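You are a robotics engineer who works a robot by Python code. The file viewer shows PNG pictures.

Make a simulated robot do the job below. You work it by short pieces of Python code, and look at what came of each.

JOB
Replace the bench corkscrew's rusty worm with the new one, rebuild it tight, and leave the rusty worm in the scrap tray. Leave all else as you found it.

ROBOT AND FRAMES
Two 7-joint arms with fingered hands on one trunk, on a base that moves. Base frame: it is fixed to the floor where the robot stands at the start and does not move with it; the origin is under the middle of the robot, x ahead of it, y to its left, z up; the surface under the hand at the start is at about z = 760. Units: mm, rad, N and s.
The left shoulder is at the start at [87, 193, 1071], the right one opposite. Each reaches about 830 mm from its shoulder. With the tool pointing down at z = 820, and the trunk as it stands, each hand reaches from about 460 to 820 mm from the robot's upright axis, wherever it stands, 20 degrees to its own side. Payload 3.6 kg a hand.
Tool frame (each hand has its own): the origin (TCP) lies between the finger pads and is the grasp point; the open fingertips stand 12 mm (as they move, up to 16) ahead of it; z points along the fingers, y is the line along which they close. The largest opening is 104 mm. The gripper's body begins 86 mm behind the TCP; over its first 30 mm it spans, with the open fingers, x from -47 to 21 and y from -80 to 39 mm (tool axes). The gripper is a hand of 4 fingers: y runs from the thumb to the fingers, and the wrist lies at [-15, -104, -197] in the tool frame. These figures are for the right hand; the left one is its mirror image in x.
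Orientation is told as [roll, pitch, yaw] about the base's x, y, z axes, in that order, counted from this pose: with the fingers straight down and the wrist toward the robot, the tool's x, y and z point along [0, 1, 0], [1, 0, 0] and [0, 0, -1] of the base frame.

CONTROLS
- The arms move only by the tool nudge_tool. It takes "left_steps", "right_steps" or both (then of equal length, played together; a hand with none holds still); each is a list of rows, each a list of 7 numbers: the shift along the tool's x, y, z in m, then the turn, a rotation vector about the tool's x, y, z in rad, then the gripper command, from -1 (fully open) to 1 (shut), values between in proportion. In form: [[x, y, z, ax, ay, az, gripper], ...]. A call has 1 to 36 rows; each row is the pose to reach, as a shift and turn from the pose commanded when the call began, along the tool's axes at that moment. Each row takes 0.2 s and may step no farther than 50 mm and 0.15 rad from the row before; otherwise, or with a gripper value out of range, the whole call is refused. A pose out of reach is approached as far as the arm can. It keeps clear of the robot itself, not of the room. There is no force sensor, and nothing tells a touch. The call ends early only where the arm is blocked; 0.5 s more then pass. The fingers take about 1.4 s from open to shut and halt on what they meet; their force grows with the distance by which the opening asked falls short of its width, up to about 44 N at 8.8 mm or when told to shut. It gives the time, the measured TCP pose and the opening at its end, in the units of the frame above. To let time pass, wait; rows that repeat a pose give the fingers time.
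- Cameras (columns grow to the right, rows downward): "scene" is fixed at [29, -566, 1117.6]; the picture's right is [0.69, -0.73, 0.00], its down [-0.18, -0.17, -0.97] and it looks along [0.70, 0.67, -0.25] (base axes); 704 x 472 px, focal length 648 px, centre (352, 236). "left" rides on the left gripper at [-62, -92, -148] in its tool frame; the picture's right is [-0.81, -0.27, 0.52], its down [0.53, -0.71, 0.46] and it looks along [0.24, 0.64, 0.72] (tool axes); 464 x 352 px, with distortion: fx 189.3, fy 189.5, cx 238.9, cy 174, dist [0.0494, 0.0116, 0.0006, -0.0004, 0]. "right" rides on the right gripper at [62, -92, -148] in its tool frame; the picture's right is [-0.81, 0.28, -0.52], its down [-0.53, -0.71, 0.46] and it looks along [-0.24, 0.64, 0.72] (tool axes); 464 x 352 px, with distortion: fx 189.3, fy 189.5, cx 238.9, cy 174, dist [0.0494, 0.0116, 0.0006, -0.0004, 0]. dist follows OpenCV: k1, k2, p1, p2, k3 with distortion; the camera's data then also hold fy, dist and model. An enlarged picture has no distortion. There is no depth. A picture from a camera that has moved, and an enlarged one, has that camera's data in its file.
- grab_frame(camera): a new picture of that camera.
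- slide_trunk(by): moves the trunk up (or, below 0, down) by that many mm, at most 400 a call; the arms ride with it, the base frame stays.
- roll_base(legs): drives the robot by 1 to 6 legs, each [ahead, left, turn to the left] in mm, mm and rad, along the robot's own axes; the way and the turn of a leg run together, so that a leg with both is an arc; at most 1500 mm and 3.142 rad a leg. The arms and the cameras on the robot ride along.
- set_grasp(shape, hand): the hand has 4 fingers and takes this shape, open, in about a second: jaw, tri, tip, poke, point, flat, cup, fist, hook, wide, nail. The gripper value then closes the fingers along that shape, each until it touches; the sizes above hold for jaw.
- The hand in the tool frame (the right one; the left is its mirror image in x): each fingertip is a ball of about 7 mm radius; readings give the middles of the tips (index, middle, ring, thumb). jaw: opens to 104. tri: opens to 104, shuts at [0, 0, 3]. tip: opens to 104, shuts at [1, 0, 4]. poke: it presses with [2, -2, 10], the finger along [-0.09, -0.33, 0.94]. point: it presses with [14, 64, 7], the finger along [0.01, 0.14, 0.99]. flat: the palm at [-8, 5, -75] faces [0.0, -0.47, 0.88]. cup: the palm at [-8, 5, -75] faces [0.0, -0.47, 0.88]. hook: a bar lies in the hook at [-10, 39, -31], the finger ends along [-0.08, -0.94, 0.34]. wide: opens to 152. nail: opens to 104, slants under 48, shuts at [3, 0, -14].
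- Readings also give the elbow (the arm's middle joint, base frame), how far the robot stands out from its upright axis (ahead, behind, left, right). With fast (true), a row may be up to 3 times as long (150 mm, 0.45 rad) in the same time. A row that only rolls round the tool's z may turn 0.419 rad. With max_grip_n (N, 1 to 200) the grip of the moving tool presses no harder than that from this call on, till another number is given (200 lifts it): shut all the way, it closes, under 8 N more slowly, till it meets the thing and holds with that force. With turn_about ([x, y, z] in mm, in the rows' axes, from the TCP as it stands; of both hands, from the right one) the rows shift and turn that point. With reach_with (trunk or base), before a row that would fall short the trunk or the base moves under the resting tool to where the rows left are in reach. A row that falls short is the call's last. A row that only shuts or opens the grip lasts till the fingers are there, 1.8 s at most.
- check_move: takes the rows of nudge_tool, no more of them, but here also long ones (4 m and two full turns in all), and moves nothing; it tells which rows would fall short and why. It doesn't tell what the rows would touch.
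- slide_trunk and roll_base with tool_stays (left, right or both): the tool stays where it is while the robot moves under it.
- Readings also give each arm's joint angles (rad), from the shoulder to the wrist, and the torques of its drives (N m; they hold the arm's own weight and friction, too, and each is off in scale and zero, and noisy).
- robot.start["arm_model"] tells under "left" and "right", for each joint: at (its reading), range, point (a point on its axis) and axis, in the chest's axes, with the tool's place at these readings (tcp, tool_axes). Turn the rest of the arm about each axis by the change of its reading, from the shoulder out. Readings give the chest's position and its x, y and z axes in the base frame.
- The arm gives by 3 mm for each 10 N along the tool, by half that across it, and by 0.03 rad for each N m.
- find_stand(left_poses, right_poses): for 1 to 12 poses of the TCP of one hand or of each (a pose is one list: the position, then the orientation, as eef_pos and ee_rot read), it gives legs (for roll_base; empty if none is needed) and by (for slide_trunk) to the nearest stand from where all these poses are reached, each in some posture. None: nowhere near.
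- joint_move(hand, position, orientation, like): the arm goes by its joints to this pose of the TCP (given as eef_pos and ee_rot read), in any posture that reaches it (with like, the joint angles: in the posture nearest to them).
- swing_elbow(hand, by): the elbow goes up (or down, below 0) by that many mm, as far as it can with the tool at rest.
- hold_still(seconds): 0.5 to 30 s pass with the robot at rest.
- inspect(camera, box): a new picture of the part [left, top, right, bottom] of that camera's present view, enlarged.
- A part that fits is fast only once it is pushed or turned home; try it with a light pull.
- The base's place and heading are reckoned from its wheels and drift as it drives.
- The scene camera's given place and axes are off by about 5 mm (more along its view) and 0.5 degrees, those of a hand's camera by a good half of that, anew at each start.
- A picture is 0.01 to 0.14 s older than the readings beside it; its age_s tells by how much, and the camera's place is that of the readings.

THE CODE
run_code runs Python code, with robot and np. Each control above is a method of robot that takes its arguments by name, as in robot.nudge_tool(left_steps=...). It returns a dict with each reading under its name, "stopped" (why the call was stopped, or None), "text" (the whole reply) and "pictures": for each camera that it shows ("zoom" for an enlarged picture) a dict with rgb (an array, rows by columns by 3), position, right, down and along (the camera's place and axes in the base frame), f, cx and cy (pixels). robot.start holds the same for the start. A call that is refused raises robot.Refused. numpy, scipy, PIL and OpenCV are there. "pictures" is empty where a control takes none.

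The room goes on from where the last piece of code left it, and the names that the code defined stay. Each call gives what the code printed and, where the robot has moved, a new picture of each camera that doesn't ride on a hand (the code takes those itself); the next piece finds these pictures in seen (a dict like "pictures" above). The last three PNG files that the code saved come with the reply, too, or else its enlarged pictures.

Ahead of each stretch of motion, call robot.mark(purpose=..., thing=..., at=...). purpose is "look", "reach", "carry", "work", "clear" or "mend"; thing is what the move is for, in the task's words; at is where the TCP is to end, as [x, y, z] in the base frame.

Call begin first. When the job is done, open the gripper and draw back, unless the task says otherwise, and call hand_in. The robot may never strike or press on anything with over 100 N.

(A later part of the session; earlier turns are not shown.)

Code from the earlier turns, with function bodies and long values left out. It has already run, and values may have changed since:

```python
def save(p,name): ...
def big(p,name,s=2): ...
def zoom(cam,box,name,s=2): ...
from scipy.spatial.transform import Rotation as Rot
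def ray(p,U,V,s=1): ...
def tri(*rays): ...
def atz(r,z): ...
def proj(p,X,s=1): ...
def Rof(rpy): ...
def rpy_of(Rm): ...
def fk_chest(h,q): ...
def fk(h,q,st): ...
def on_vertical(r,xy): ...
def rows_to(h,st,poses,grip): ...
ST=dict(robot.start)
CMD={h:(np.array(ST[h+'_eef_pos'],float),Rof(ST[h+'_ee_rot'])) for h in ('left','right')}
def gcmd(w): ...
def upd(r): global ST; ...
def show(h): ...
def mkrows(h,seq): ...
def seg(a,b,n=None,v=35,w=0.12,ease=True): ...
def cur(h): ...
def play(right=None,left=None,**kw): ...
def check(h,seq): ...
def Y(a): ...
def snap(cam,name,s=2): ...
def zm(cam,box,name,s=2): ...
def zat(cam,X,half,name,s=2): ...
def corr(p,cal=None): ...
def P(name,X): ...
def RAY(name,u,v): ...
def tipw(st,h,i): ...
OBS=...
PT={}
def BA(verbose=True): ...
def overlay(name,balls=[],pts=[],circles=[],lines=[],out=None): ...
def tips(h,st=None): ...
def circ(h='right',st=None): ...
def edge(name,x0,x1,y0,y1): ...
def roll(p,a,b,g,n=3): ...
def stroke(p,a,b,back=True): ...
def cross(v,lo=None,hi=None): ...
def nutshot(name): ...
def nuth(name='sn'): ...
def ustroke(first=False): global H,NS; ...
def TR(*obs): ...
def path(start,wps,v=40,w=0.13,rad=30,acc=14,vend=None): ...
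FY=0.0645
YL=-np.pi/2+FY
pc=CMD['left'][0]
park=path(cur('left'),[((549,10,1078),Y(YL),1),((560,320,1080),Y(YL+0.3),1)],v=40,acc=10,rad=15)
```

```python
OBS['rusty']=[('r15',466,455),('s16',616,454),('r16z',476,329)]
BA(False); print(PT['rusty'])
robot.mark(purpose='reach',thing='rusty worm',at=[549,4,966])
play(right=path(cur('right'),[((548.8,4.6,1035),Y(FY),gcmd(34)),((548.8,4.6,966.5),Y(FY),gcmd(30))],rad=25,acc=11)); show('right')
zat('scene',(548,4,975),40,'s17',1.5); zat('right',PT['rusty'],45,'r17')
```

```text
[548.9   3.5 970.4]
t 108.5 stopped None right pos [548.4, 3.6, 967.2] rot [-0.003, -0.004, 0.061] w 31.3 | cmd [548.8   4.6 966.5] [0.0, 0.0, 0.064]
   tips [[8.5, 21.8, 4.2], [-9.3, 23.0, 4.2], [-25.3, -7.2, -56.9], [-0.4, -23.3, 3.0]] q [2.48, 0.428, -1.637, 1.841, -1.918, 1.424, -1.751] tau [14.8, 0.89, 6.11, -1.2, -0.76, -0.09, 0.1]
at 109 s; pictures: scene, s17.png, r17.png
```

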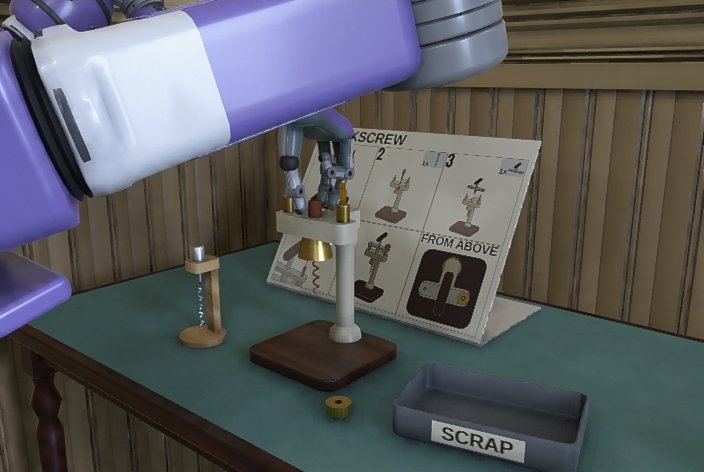

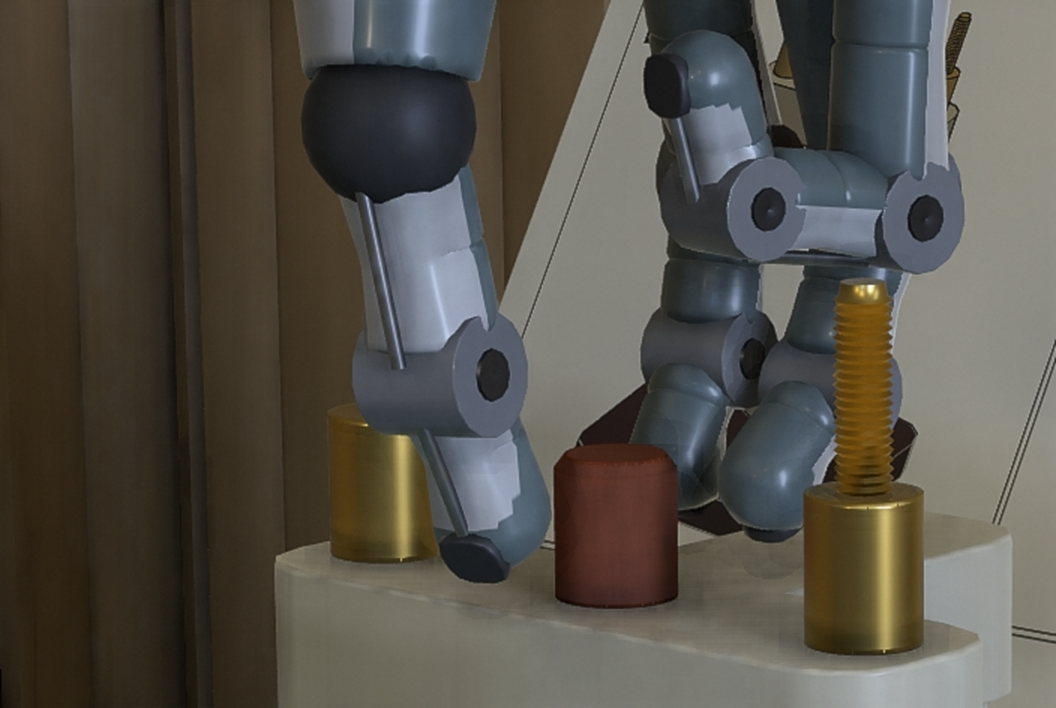

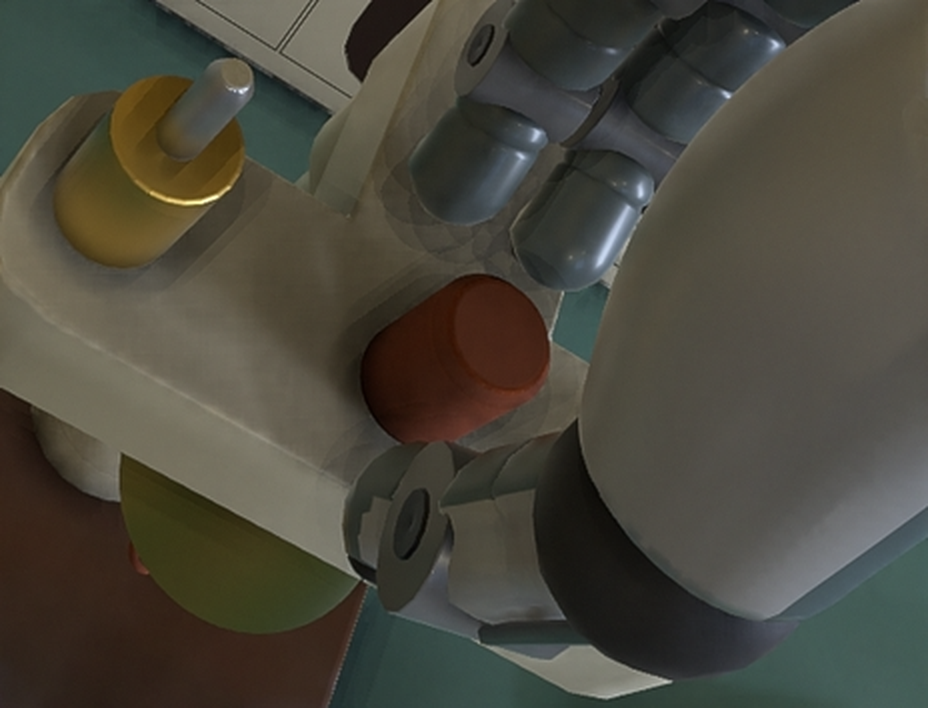

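```python
OBS['rusty']+=[('r17',500,332)]; OBS['pintop']+=[('r17',235,74)]
pc=CMD['right'][0]
play(right=[(pc,Y(FY),1.0)],max_grip_n=12); show('right'); print(circ())
RUSTY_ON=dict(ST)
zat('scene',(548,4,930),75,'s18',1.5)
robot.mark(purpose='carry',thing='rusty worm',at=[570,-300,815])
play(right=[(pc+[0,0,z],Y(FY),1) for z in (3,9,18,28)]); show('right')
zat('scene',(548,4,930),75,'s19',1.5); zat('right',PT['rusty'],45,'r19')
```

```text
t 110.0 stopped None right pos [548.5, 3.6, 967.4] rot [-0.005, -0.002, 0.061] w 11.9 | cmd [548.8   4.6 966.5] [0.0, 0.0, 0.064]
   tips [[8.2, 9.0, 3.6], [-7.7, 12.2, 4.4], [-25.3, -7.2, -56.9], [0.0, -15.1, 2.2]] q [2.48, 0.428, -1.637, 1.841, -1.918, 1.424, -1.752] tau [14.84, 0.23, 6.16, -1.23, -0.74, -0.16, 0.19]
(array([-2.1, -0.9,  3.4]), 14.3, array([547.7,   1.5, 964. ]))
t 111.2 stopped None right pos [548.4, 4.0, 995.4] rot [-0.005, -0.004, 0.061] w 10.0 | cmd [548.8   4.6 994.5] [0.0, 0.0, 0.064]
   tips [[8.2, 8.7, 4.0], [-9.0, 11.4, 3.7], [-24.7, -5.6, -65.2], [-0.3, -14.5, 2.9]] q [2.519, 0.422, -1.602, 1.812, -1.866, 1.456, -1.789] tau [16.0, -0.22, 6.78, -1.84, -0.62, -0.19, 0.06]
at 111 s; pictures: scene, s18.png, s19.png, r19.png
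```

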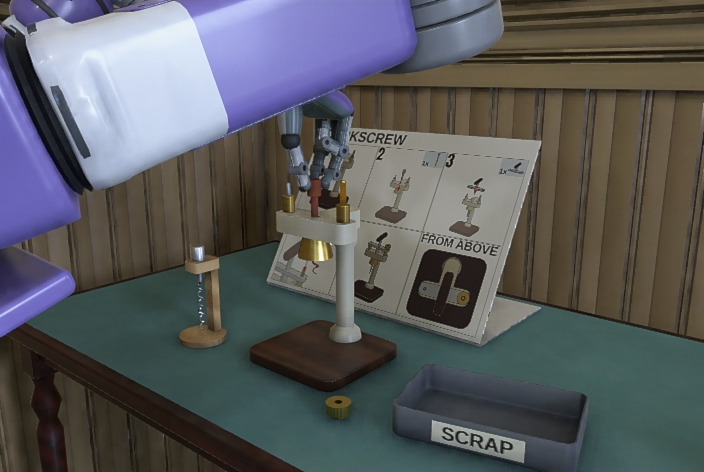

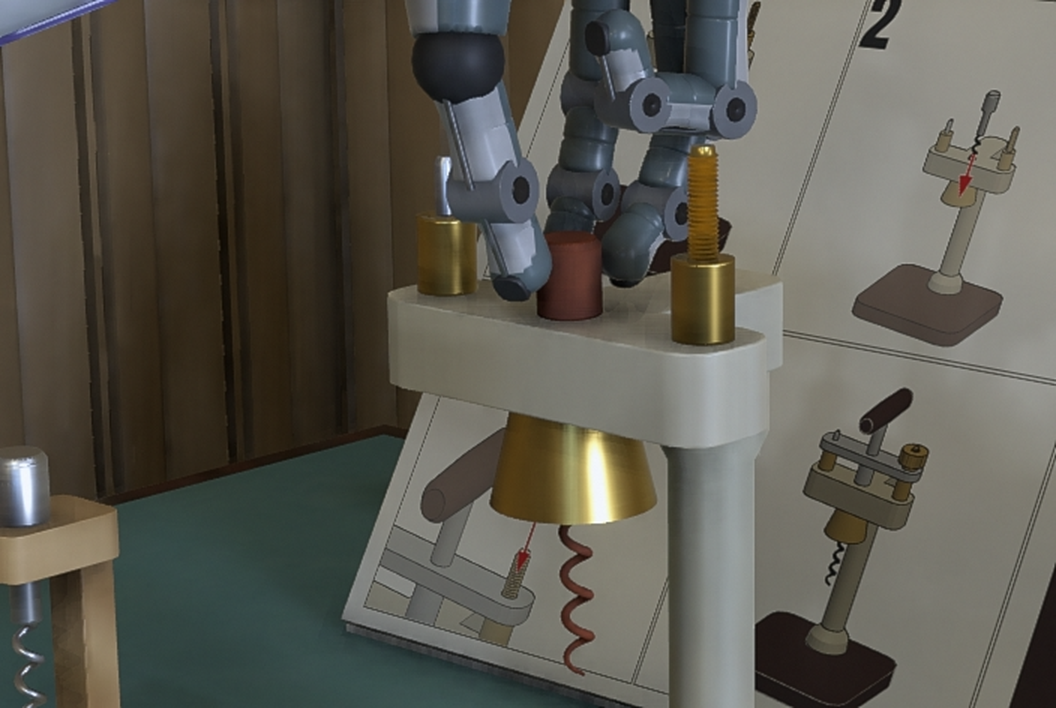

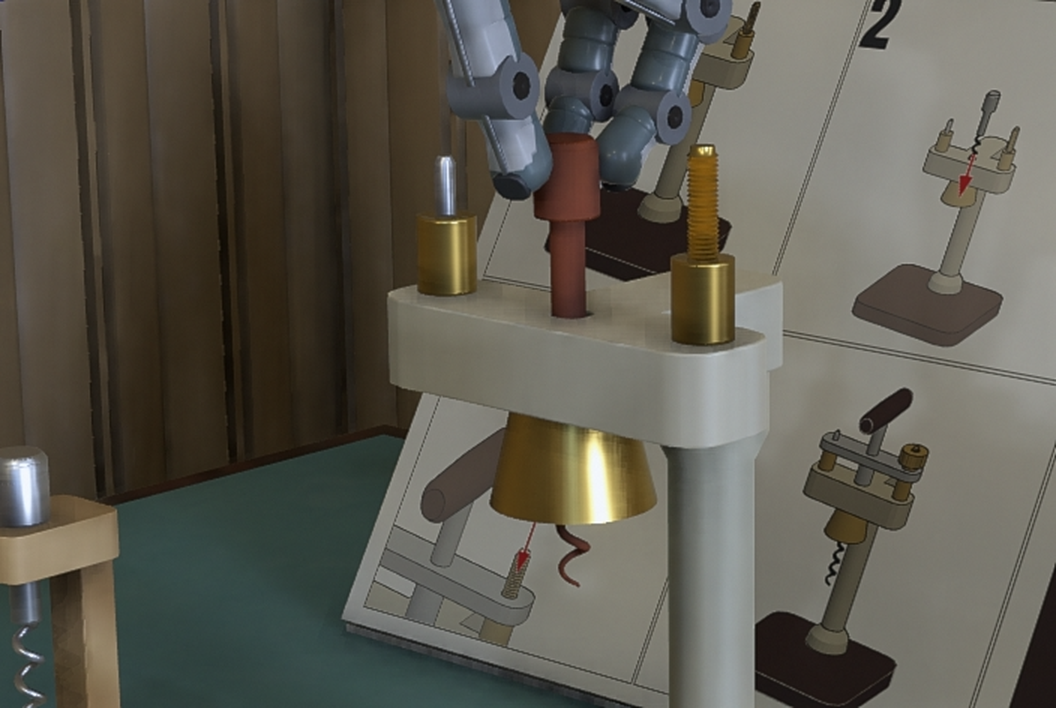

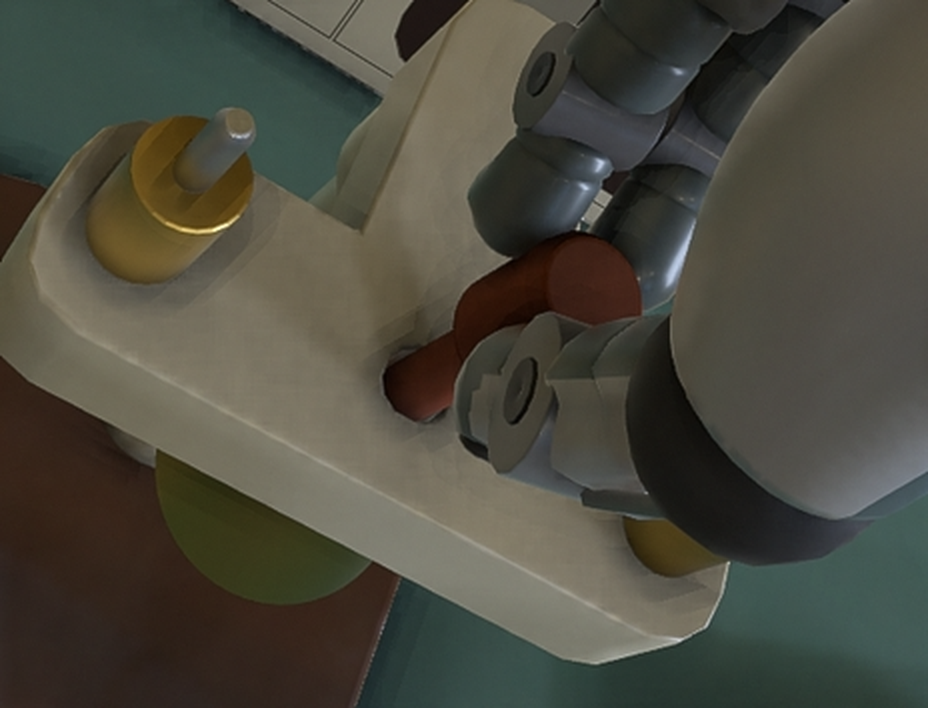

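```python
play(right=path(cur('right'),[(pc+[0,0,116],Y(FY),1)],v=14,acc=7)); show('right')
zat('scene',(548,4,1010),75,'s20',1.5); zat('right',(548,4,1010),55,'r20'); zat('left',(548,4,1010),50,'l20')
```

```text
t 113.3 stopped None right pos [547.8, 3.6, 1083.2] rot [-0.005, -0.002, 0.061] w 10.0 | cmd [ 548.8    4.6 1082.5] [0.0, 0.0, 0.064]
   tips [[10.1, 8.9, 2.3], [-9.0, 11.4, 3.7], [-25.4, -4.0, -65.2], [-0.3, -14.5, 2.9]] q [2.639, 0.382, -1.499, 1.651, -1.723, 1.555, -1.932] tau [15.18, 0.92, 6.11, -2.38, -0.69, -0.31, 0.1]
at 113 s; pictures: scene, s20.png, r20.png, l20.png
```

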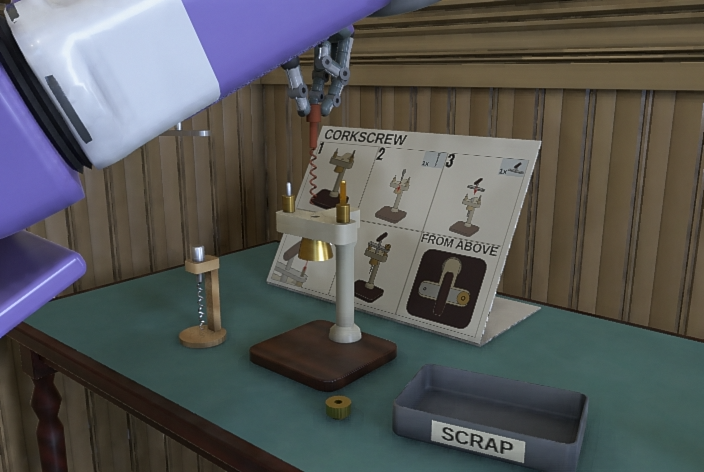

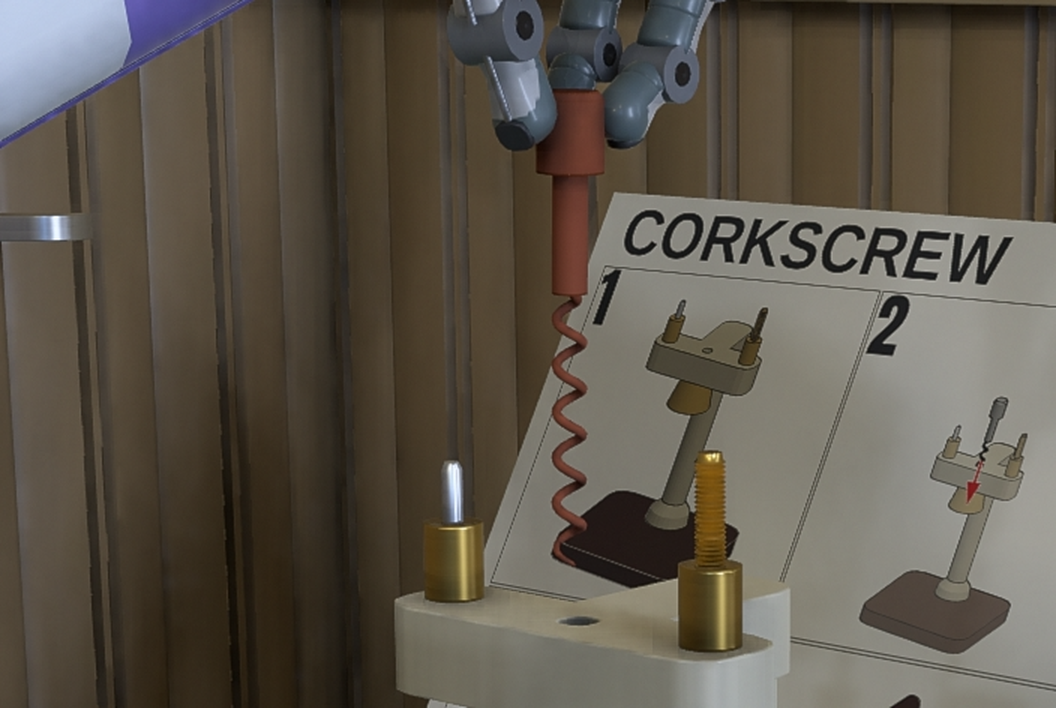

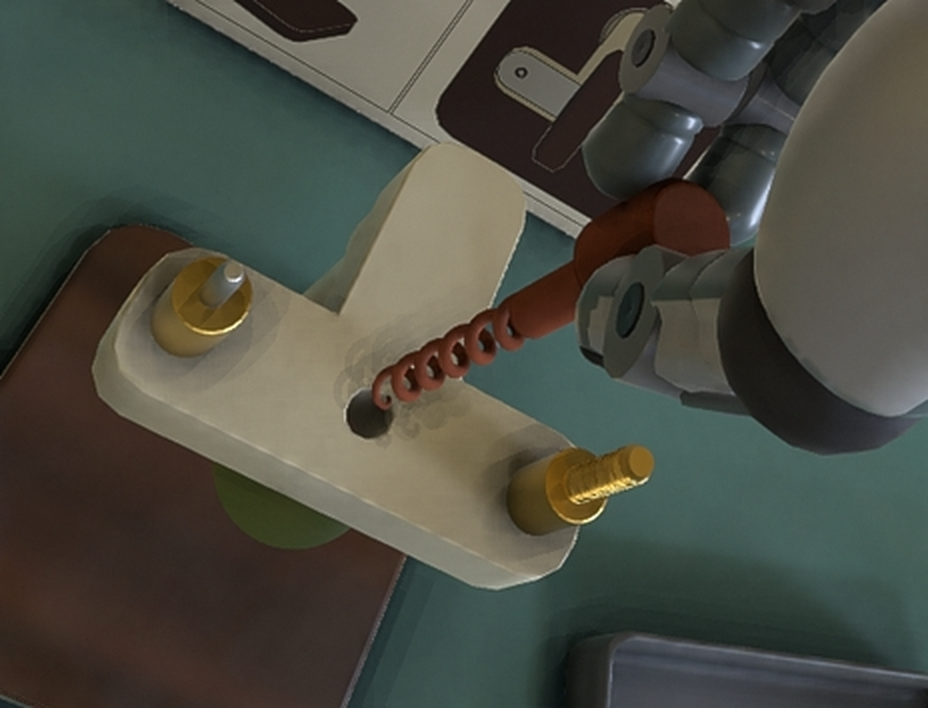

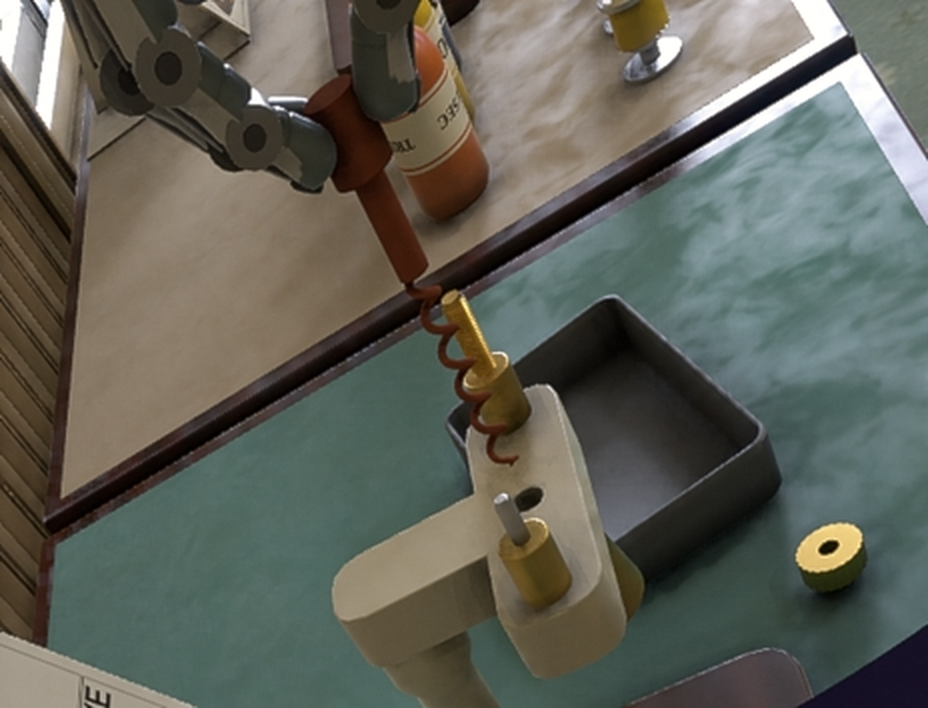

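```python
OBS['hole']=[('s20',579,621),('r20',369,413),('l20',529,497)]
OBS['stud']+=[('l20',453,298),('r20',641,461)]; OBS['pintop']+=[('l20',502,498),('r20',232,271),('r19',238,123)]; OBS['nutT']+=[('l20',829,547)]
BA(False)
for k in ('rusty','hole','pintop','stud','nutT','newtop'): print(k,PT[k])
T=[TR(('zs4',535,417),('zr4',238,153)),TR(('zs4',968,500),('zr4',744,272)),TR(('zs4',443,522),('zr4',165,505),('l1z',888,103)),TR(('zs4',935,630),('zr4',733,585),('l20',611,297))]
print(T)
Rt=Rof([1.12,0,0.03])
sq=path(cur('right'),[((530,-5,1112),Y(FY),1),((520,-130,1095),Rof([0.15,0,0.05]),1),((558,-280,900),Rof([1.0,0,0.03]),1),((561,-287,820),Rt,1)],v=38,w=0.12,rad=35,acc=10,vend=7)
for p,Rm,g in sq: print(p,p+Rm@[0,0,113],p+Rm@[-15,-104,-197])
print(check('right',sq))
```

```text
rusty [549.1   3.3 970.9]
hole [548.2   2.9 950.7]
pintop [545.5  48.  987.4]
stud [551.6 -41.3 998.9]
nutT [ 470.2 -114.2  777.5]
newtop [486.9 169.5 894.9]
[(array([ 581.1, -149.4,  795.1]), [1.3, 1.3]), (array([ 636.6, -313.8,  795.1]), [0.5, 0.5]), (array([ 482. , -182.8,  798.3]), [2.1, 0.3, 2.2]), (array([ 538.9, -345.6,  794.6]), [1.6, 1.0, 1.5])]
[ 545.7    3.  1087.3] [545.7   3.  974.3] [ 442.9  -18.6 1284.3]
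[ 537.5   -1.2 1100.2] [537.5  -1.2 987.2] [ 434.7  -22.9 1297.2]
[ 529.3  -16.4 1110.1] [529.2 -14.9 997.1] [ 426.6  -40.6 1306.9]
[ 526.3  -51.4 1105.7] [525.9 -45.1 992.9] [ 424.   -83.5 1301.5]
[ 523.3  -88.6 1100.6] [522.7 -77.3 988.2] [ 421.3 -128.9 1295.1]
[ 521.8 -122.9 1091.6] [ 521.  -106.6  979.8] [ 420.1 -171.4 1284.3]
[ 524.7 -148.6 1070.8] [ 523.5 -120.1  961.5] [ 423.7 -217.8 1257.5]
[ 530.  -169.6 1043.5] [ 528.4 -128.3  938.3] [ 429.7 -260.2 1221.2]
[ 535.3 -190.6 1016.2] [ 533.3 -137.1  916.7] [ 435.6 -301.4 1182.4]
[ 540.7 -211.6  989. ] [ 538.3 -146.7  896.5] [ 441.3 -341.  1141.3]
[ 546.  -232.6  961.7] [ 543.4 -157.1  877.6] [ 447.  -378.9 1098.1]
[ 551.3 -253.5  934.4] [ 548.6 -168.7  859.8] [ 452.5 -414.8 1053. ]
[ 556.1 -272.4  905.9] [ 553.3 -179.3  841.9] [ 457.4 -446.4 1005. ]
[ 558.7 -281.4  877.7] [ 555.8 -184.4  819.8] [ 460.1 -461.3  965.7]
[ 559.8 -284.1  853.2] [ 556.8 -185.   798.9] [ 461.2 -467.2  934.5]
[ 560.4 -285.7  835.2] [ 557.4 -185.2  783.7] [ 461.9 -470.9  911.7]
[ 560.8 -286.6  824.1] [ 557.8 -185.3  774.3] [ 462.4 -473.1  897.6]
[ 561. -287.  820.] [ 557.9 -185.3  770.8] [ 462.6 -473.9  892.3]
right hand would fall short: row 18 (row 18: joint 7 at its end (1 is at the shoulder); short by 4.0 mm and 0.0 rad; another posture of the arm reaches the last pose; with reach_with the robot looks for a place from which the rows are in reach)
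right fingertips at the last pose, as now bent (base frame): [[570.0, -281.0, 827.0], [572.0, -288.0, 811.0], [559.0, -357.0, 826.0], [547.0, -286.0, 819.0]]
at 113 s; pictures: scene
```

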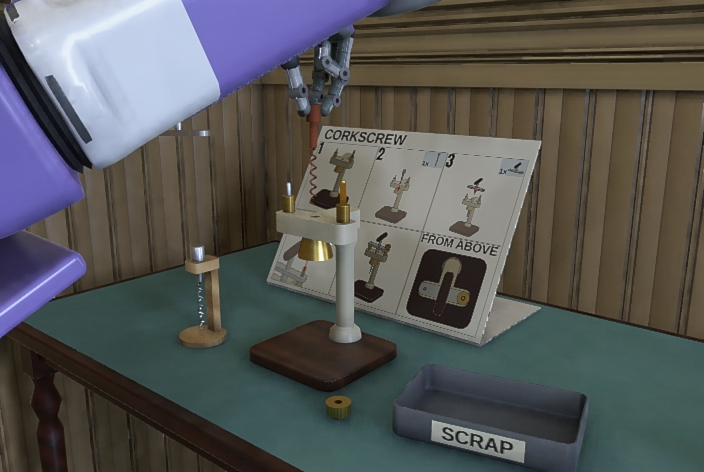

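```python
def trayseq(yw,spin,al=1.12,P1=(558,-287,820)):
    Rt=Rof([al,0,yw])@Rot.from_rotvec([0,0,spin]).as_matrix(); Rm=Rof([al-0.12,0,yw])@Rot.from_rotvec([0,0,spin]).as_matrix()
    return path(cur('right'),[((528,-5,1114),Y(FY),1),((518,-130,1095),Rof([0.15,0,0.0]),1),((P1[0]-2,P1[1]+7,900),Rm,1),(P1,Rt,1)],v=38,w=0.12,rad=35,acc=10,vend=7)
for yw,sp in [(-0.05,0),(-0.05,0.12),(-0.05,-0.12),(0.05,0.2)]:
    sq=trayseq(yw,sp); p,Rm,g=sq[-1]
    print(yw,sp,p+Rm@[0,0,113],p+Rm@[-15,-104,-197],check('right',sq))
```

```text
-0.05 0 [ 563.1 -185.4  770.8] [ 444.9 -465.4  892.3] every row is in reach
right fingertips at the last pose, as now bent (base frame): [[567.0, -282.0, 827.0], [569.0, -289.0, 811.0], [550.0, -357.0, 826.0], [544.0, -285.0, 819.0]]
-0.05 0.12 [ 563.1 -185.4  770.8] [ 444.2 -459.9  903.6] every row is in reach
right fingertips at the last pose, as now bent (base frame): [[568.0, -282.0, 826.0], [568.0, -289.0, 809.0], [547.0, -357.0, 827.0], [544.0, -284.0, 821.0]]
-0.05 -0.12 [ 563.1 -185.4  770.8] [ 447.2 -470.9  881.2] right hand would fall short: row 16, 17, 18 (row 16: joint 7 at its end (1 is at the shoulder); short by 13.0 mm and 0.017 rad; another posture of the arm reaches the last pose; with reach_with the robot looks for a place from which the rows are in reach)
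right fingertips at the last pose, as now bent (base frame): [[566.0, -281.0, 828.0], [570.0, -288.0, 812.0], [553.0, -357.0, 826.0], [544.0, -285.0, 818.0]]
0.05 0.2 [ 552.9 -185.4  770.8] [ 462.  -466.7  911.2] every row is in reach
right fingertips at the last pose, as now bent (base frame): [[568.0, -282.0, 825.0], [567.0, -289.0, 809.0], [552.0, -357.0, 827.0], [544.0, -285.0, 822.0]]
at 113 s; pictures: scene
```

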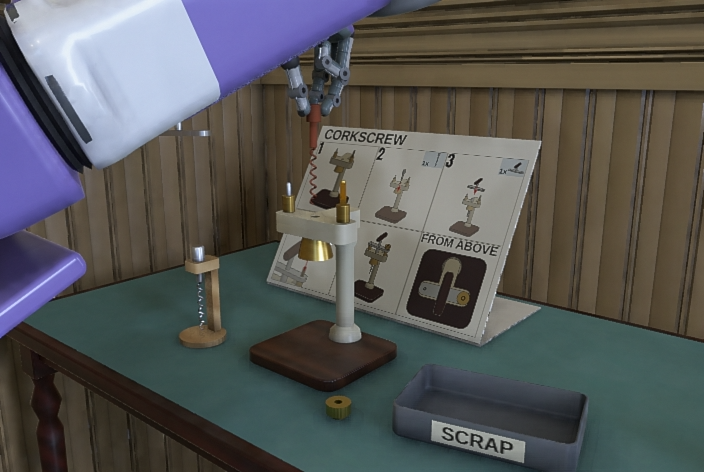

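```python
sq=trayseq(0.0,0.09,1.10,(558,-285,824))
print(check('right',sq))
play(right=sq); show('right')
zat('scene',(558,-250,800),70,'s21',1.5); zat('right',(558,-240,790),70,'r21'); zat('left',(558,-250,800),30,'l21')
```

```text
every row is in reach
right fingertips at the last pose, as now bent (base frame): [[567.0, -280.0, 830.0], [568.0, -287.0, 814.0], [551.0, -355.0, 832.0], [544.0, -283.0, 824.0]]
t 117.7 stopped None right pos [557.3, -287.0, 824.2] rot [1.098, 0.082, -0.04] w 9.1 | cmd [ 558. -285.  824.] [1.098, 0.08, -0.041]
   tips [[8.6, 8.3, 3.5], [-8.2, 11.0, 4.1], [-25.4, -4.0, -65.2], [-0.3, -14.5, 2.9]] q [0.935, 1.075, -0.367, 1.468, -1.009, 0.843, -3.016] tau [10.86, 11.75, 6.0, 3.39, 0.56, -0.45, 0.12]
at 118 s; pictures: scene, s21.png, r21.png, l21.png
```

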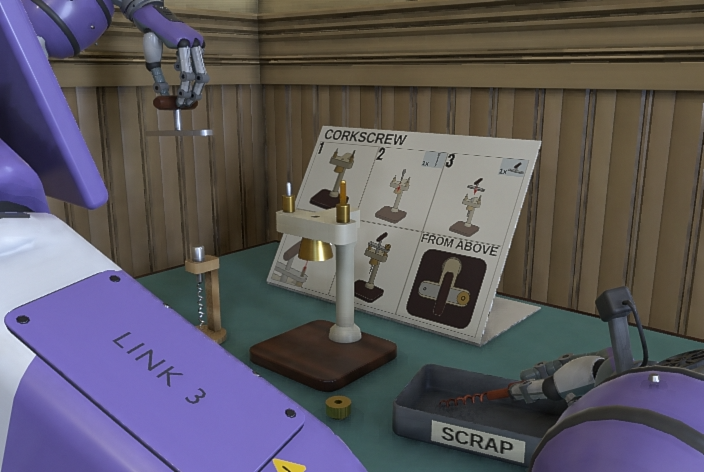

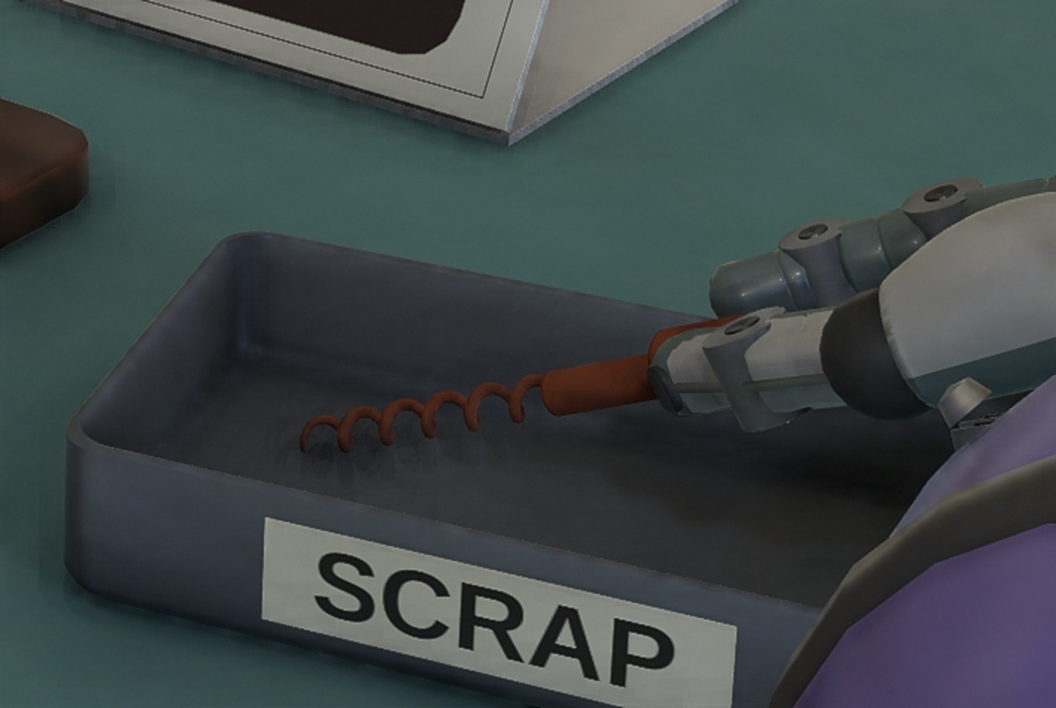

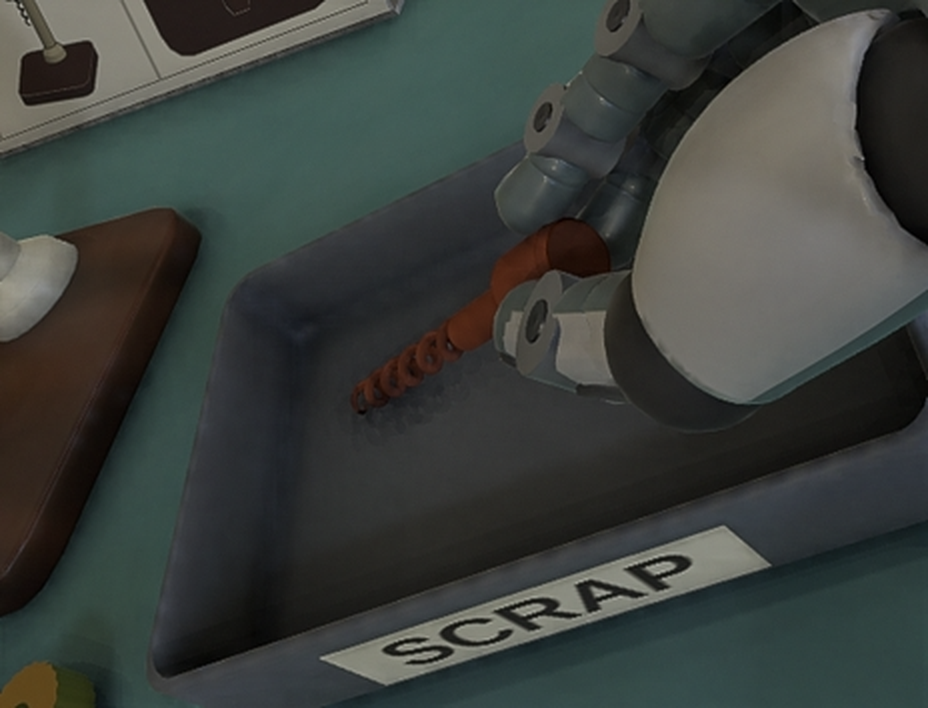

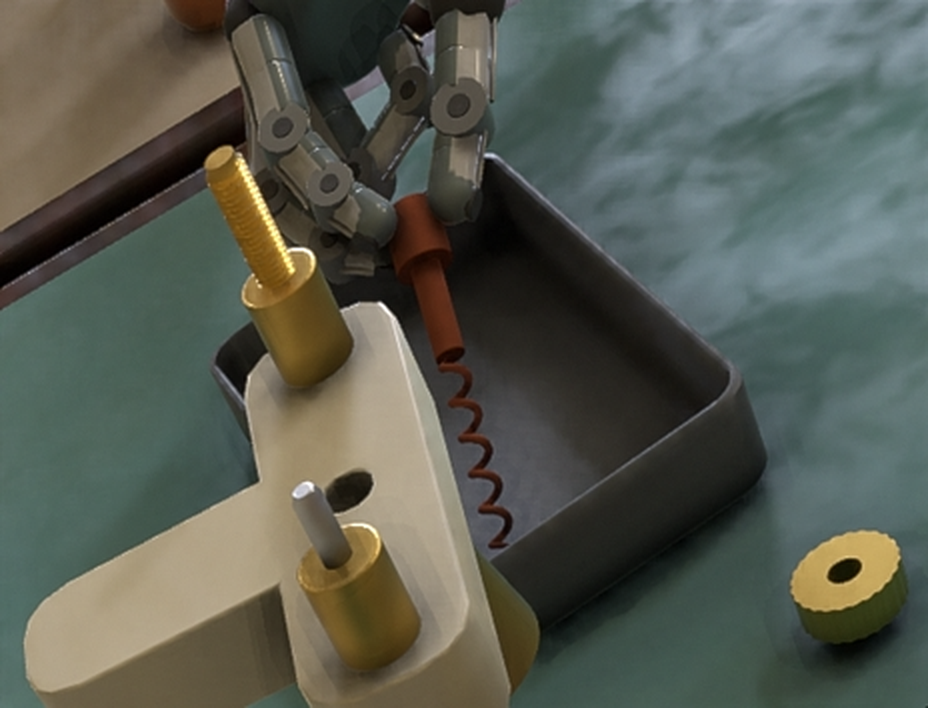

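```python
print(TR(('s21',306,450),('r21',360,412),('l21',490,546)), ST['right_elbow'], ST['chest position'])
p,Rm=CMD['right']
play(right=[(p-[0,0,4],Rm,1),(p-[0,0,4],Rm,gcmd(34))]); show('right')
zat('scene',(558,-250,800),70,'s22',1.5); zat('right',(558,-240,790),70,'r22')
```

```text
(array([ 555.8, -188. ,  768.6]), [3.6, 2.8, 6.1]) [164.7, -464.7, 930.2] [70.5, -0.3, 1081.5]
t 119.3 stopped None right pos [558.6, -286.4, 818.4] rot [1.096, 0.08, -0.04] w 33.5 | cmd [ 558. -285.  820.] [1.098, 0.08, -0.041]
   tips [[9.6, 23.9, 4.3], [-7.3, 23.7, 4.3], [-24.5, -6.7, -55.8], [-1.1, -25.3, 2.5]] q [0.92, 1.054, -0.339, 1.466, -1.037, 0.853, -3.011] tau [9.87, 11.36, 6.07, 3.14, 0.59, -0.42, 0.08]
at 119 s; pictures: scene, s22.png, r22.png
```

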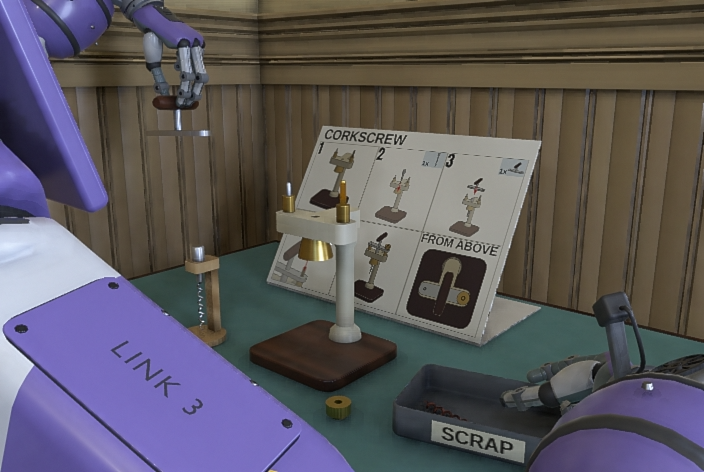

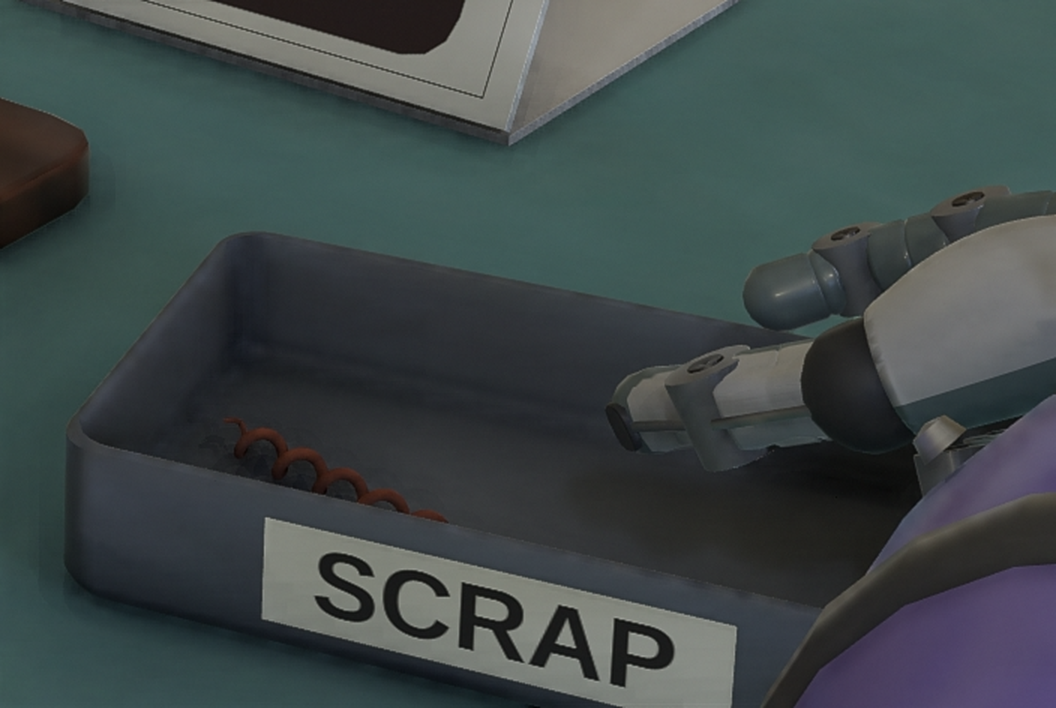

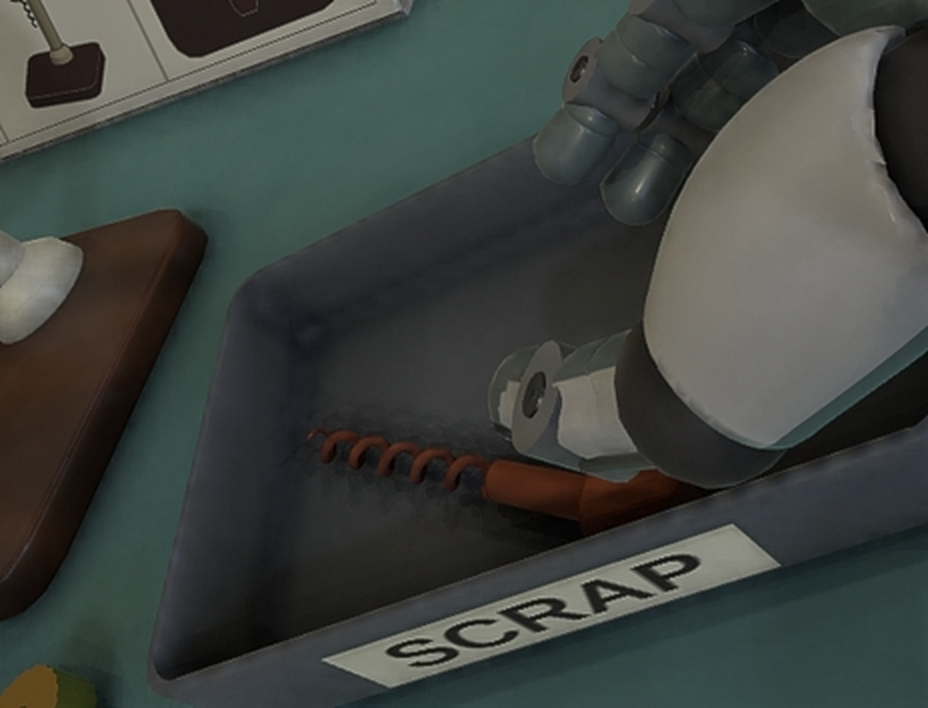

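```python
g=gcmd(34); Rm0=CMD['right'][1]
def newseq(yw):
    return path(cur('right'),[((556,-280,905),Rof([0.98,0.05,-0.03]),g),((490,-130,1045),Rof([0.15,0,0.0]),g),((465,50,1045),Y(yw*0.7),g),((487,170,990),Y(yw),g),((487,170,935),Y(yw),g)],v=42,w=0.13,rad=40,acc=12,vend=10)
for yw in (FY,0.35):
    sq=newseq(yw); print(len(sq),check('right',sq+[((487,170,891),Y(yw),g),((487,170,1010),Y(yw),g),((487,170,1110),Y(yw),g),((548,4,1110),Y(FY),g)]))
```

```text
21 every row is in reach
right fingertips at the last pose, as now bent (base frame): [[571.0, 14.0, 1106.0], [572.0, -3.0, 1106.0], [542.0, -22.0, 1166.0], [523.0, 1.0, 1107.0]]
21 every row is in reach
right fingertips at the last pose, as now bent (base frame): [[571.0, 14.0, 1106.0], [572.0, -3.0, 1106.0], [542.0, -22.0, 1166.0], [523.0, 1.0, 1107.0]]
at 119 s; pictures: scene
```

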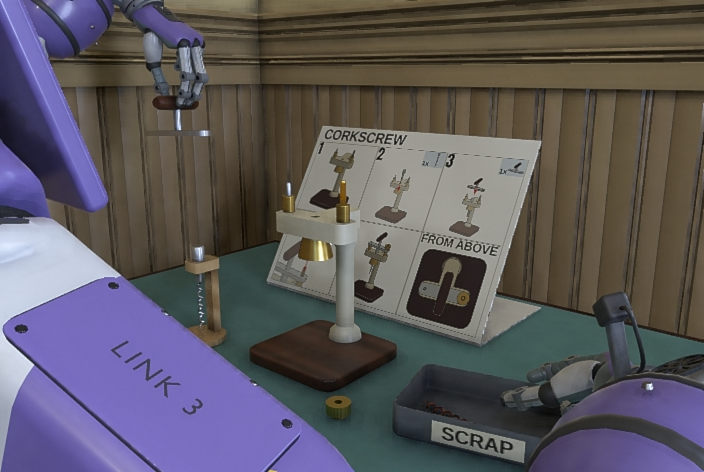

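```python
robot.mark(purpose='reach',thing='new worm',at=[487,170,891])
play(right=newseq(FY)); show('right'); print(ST['right_elbow'],ST['left_eef_pos'])
zat('right',PT['newtop'],45,'r23'); zat('scene',PT['newtop']-[0,0,30],75,'s23',1.5); zat('left',PT['newtop'],35,'l23')
print(P('r23',PT['newtop']),P('s23',PT['newtop']),P('l23',PT['newtop']))
```

```text
t 124.0 stopped None right pos [487.0, 168.4, 935.4] rot [-0.002, -0.005, 0.063] w 33.6 | cmd [487. 170. 935.] [0.0, 0.0, 0.064]
   tips [[9.6, 23.9, 4.3], [-7.3, 23.7, 4.3], [-24.5, -6.7, -55.8], [-0.9, -26.1, 3.3]] q [2.389, -0.07, -1.583, 1.628, -2.002, 1.574, -1.501] tau [13.88, 2.23, 6.06, -0.98, -0.83, -0.04, 0.17]
[388.4, -143.1, 1139.5] [559.7, 321.2, 1079.3]
[482.9 340.1] [562.2 288. ] [447.7 351.5]
at 124 s; pictures: scene, r23.png, s23.png, l23.png
```

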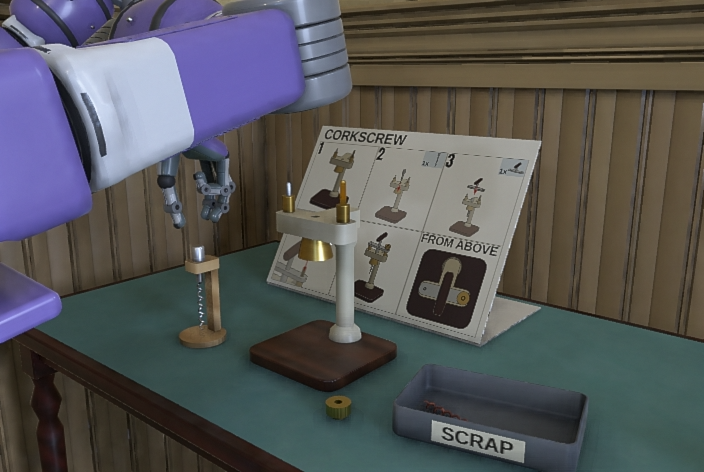

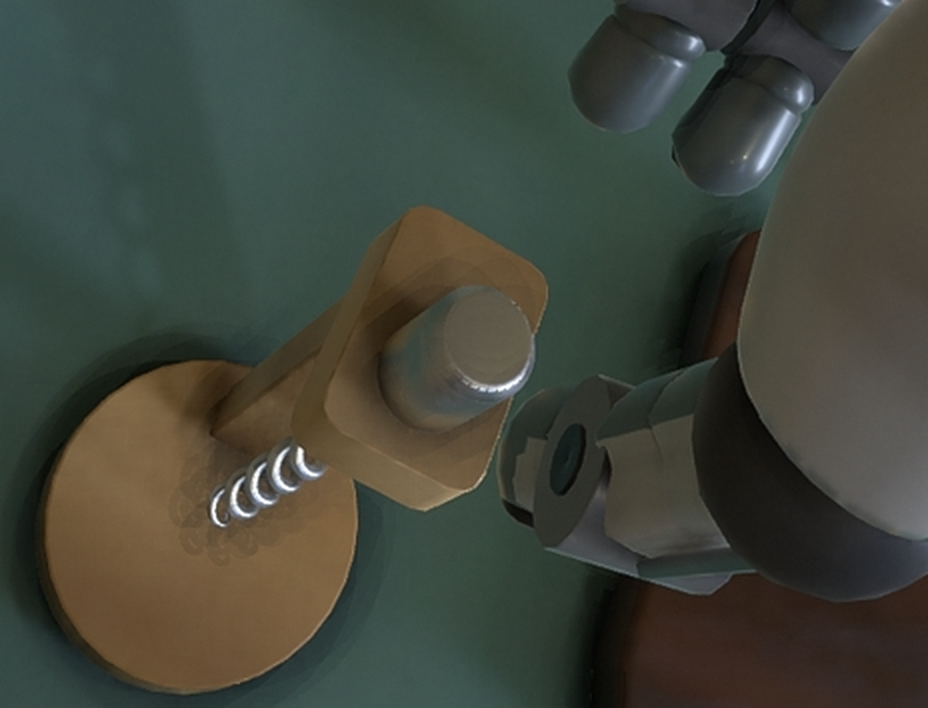

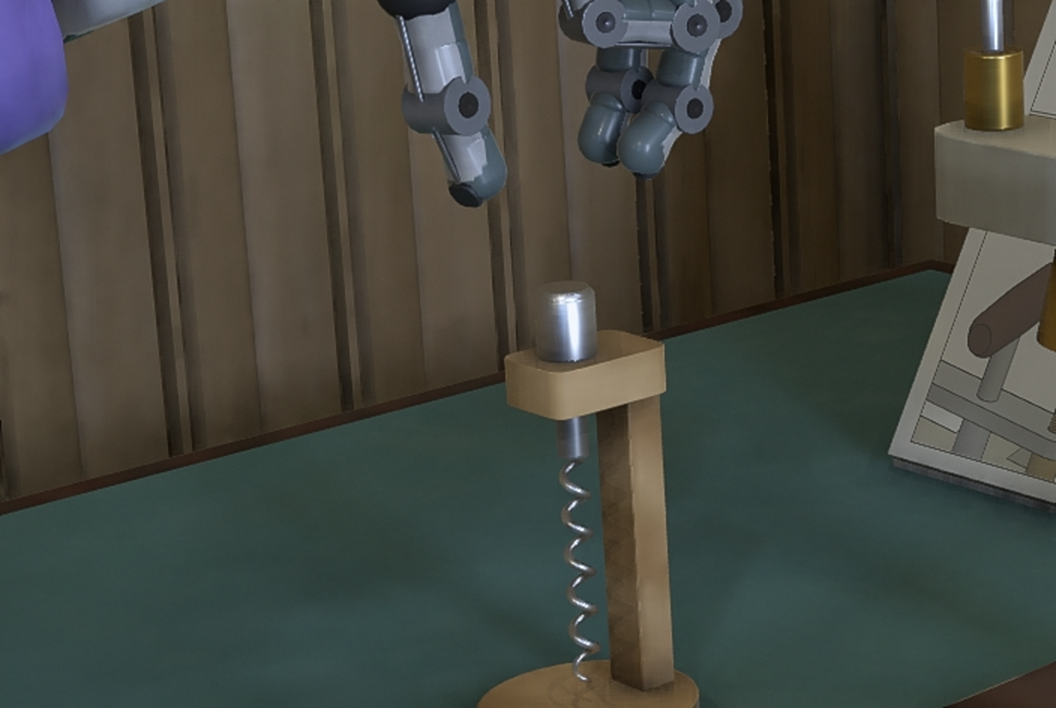

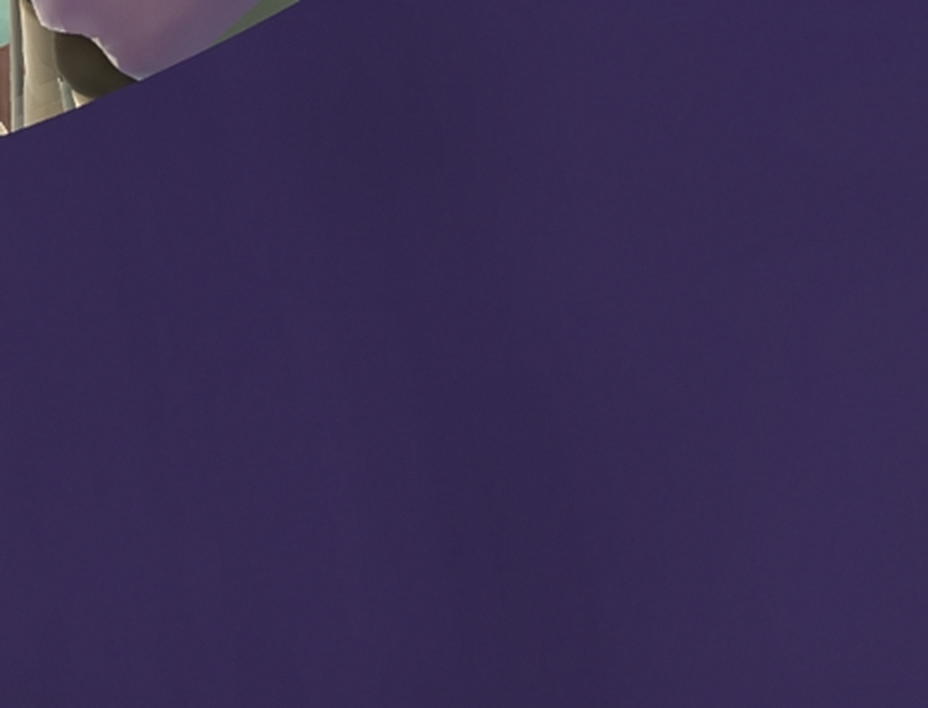

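```python
OBS['newtop']+=[('r23',488,337),('s23',565,288)]
BA(False); W=PT['newtop']; print(W)
pc=np.array([W[0]+0.4,W[1]+1.2,W[2]-4.2])
play(right=path(cur('right'),[(pc,Y(FY),gcmd(28))],v=16,acc=7)); show('right')
play(right=[(pc,Y(FY),1.0)],max_grip_n=12); show('right'); print(circ())
zat('scene',PT['newtop']-[0,0,30],75,'s24',1.5)
robot.mark(purpose='carry',thing='new worm',at=[548,3,967])
play(right=[(pc+[0,0,z],Y(FY),1) for z in (3,9,17,26)]); show('right')
zat('scene',PT['newtop']-[0,0,30],75,'s25',1.5); zat('right',PT['newtop'],45,'r25')
```

```text
[487.  169.4 895.4]
t 125.3 stopped None right pos [487.5, 169.3, 892.5] rot [-0.002, -0.005, 0.063] w 28.7 | cmd [487.4 170.6 891.2] [0.0, 0.0, 0.064]
   tips [[8.8, 21.0, 4.2], [-8.8, 21.2, 4.2], [-24.5, -7.3, -55.2], [-0.5, -21.3, 2.7]] q [2.304, -0.077, -1.644, 1.639, -2.089, 1.541, -1.459] tau [14.95, 0.53, 5.93, -0.73, -0.76, -0.07, 0.09]
t 126.6 stopped None right pos [487.4, 169.4, 892.8] rot [-0.002, -0.005, 0.063] w 10.8 | cmd [487.4 170.6 891.2] [0.0, 0.0, 0.064]
   tips [[8.9, 12.2, 3.7], [-9.4, 10.5, 4.2], [-24.7, -6.1, -56.9], [0.9, -12.0, 2.8]] q [2.304, -0.077, -1.644, 1.639, -2.089, 1.541, -1.459] tau [14.26, 1.02, 6.22, -0.48, -0.78, 0.0, 0.13]
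(array([0.7, 1.5, 3.6]), 13.5, array([488.9, 170.2, 889.2]))
t 127.8 stopped None right pos [486.4, 170.9, 917.5] rot [-0.002, -0.005, 0.063] w 10.9 | cmd [487.4 170.6 917.2] [0.0, 0.0, 0.064]
   tips [[8.9, 12.2, 3.7], [-9.4, 10.5, 4.2], [-25.1, -4.8, -64.8], [-0.5, -12.4, 1.7]] q [2.346, -0.075, -1.602, 1.634, -2.046, 1.569, -1.485] tau [15.18, 0.89, 6.24, -1.23, -0.62, 0.0, 0.1]
at 128 s; pictures: scene, s24.png, s25.png, r25.png
```

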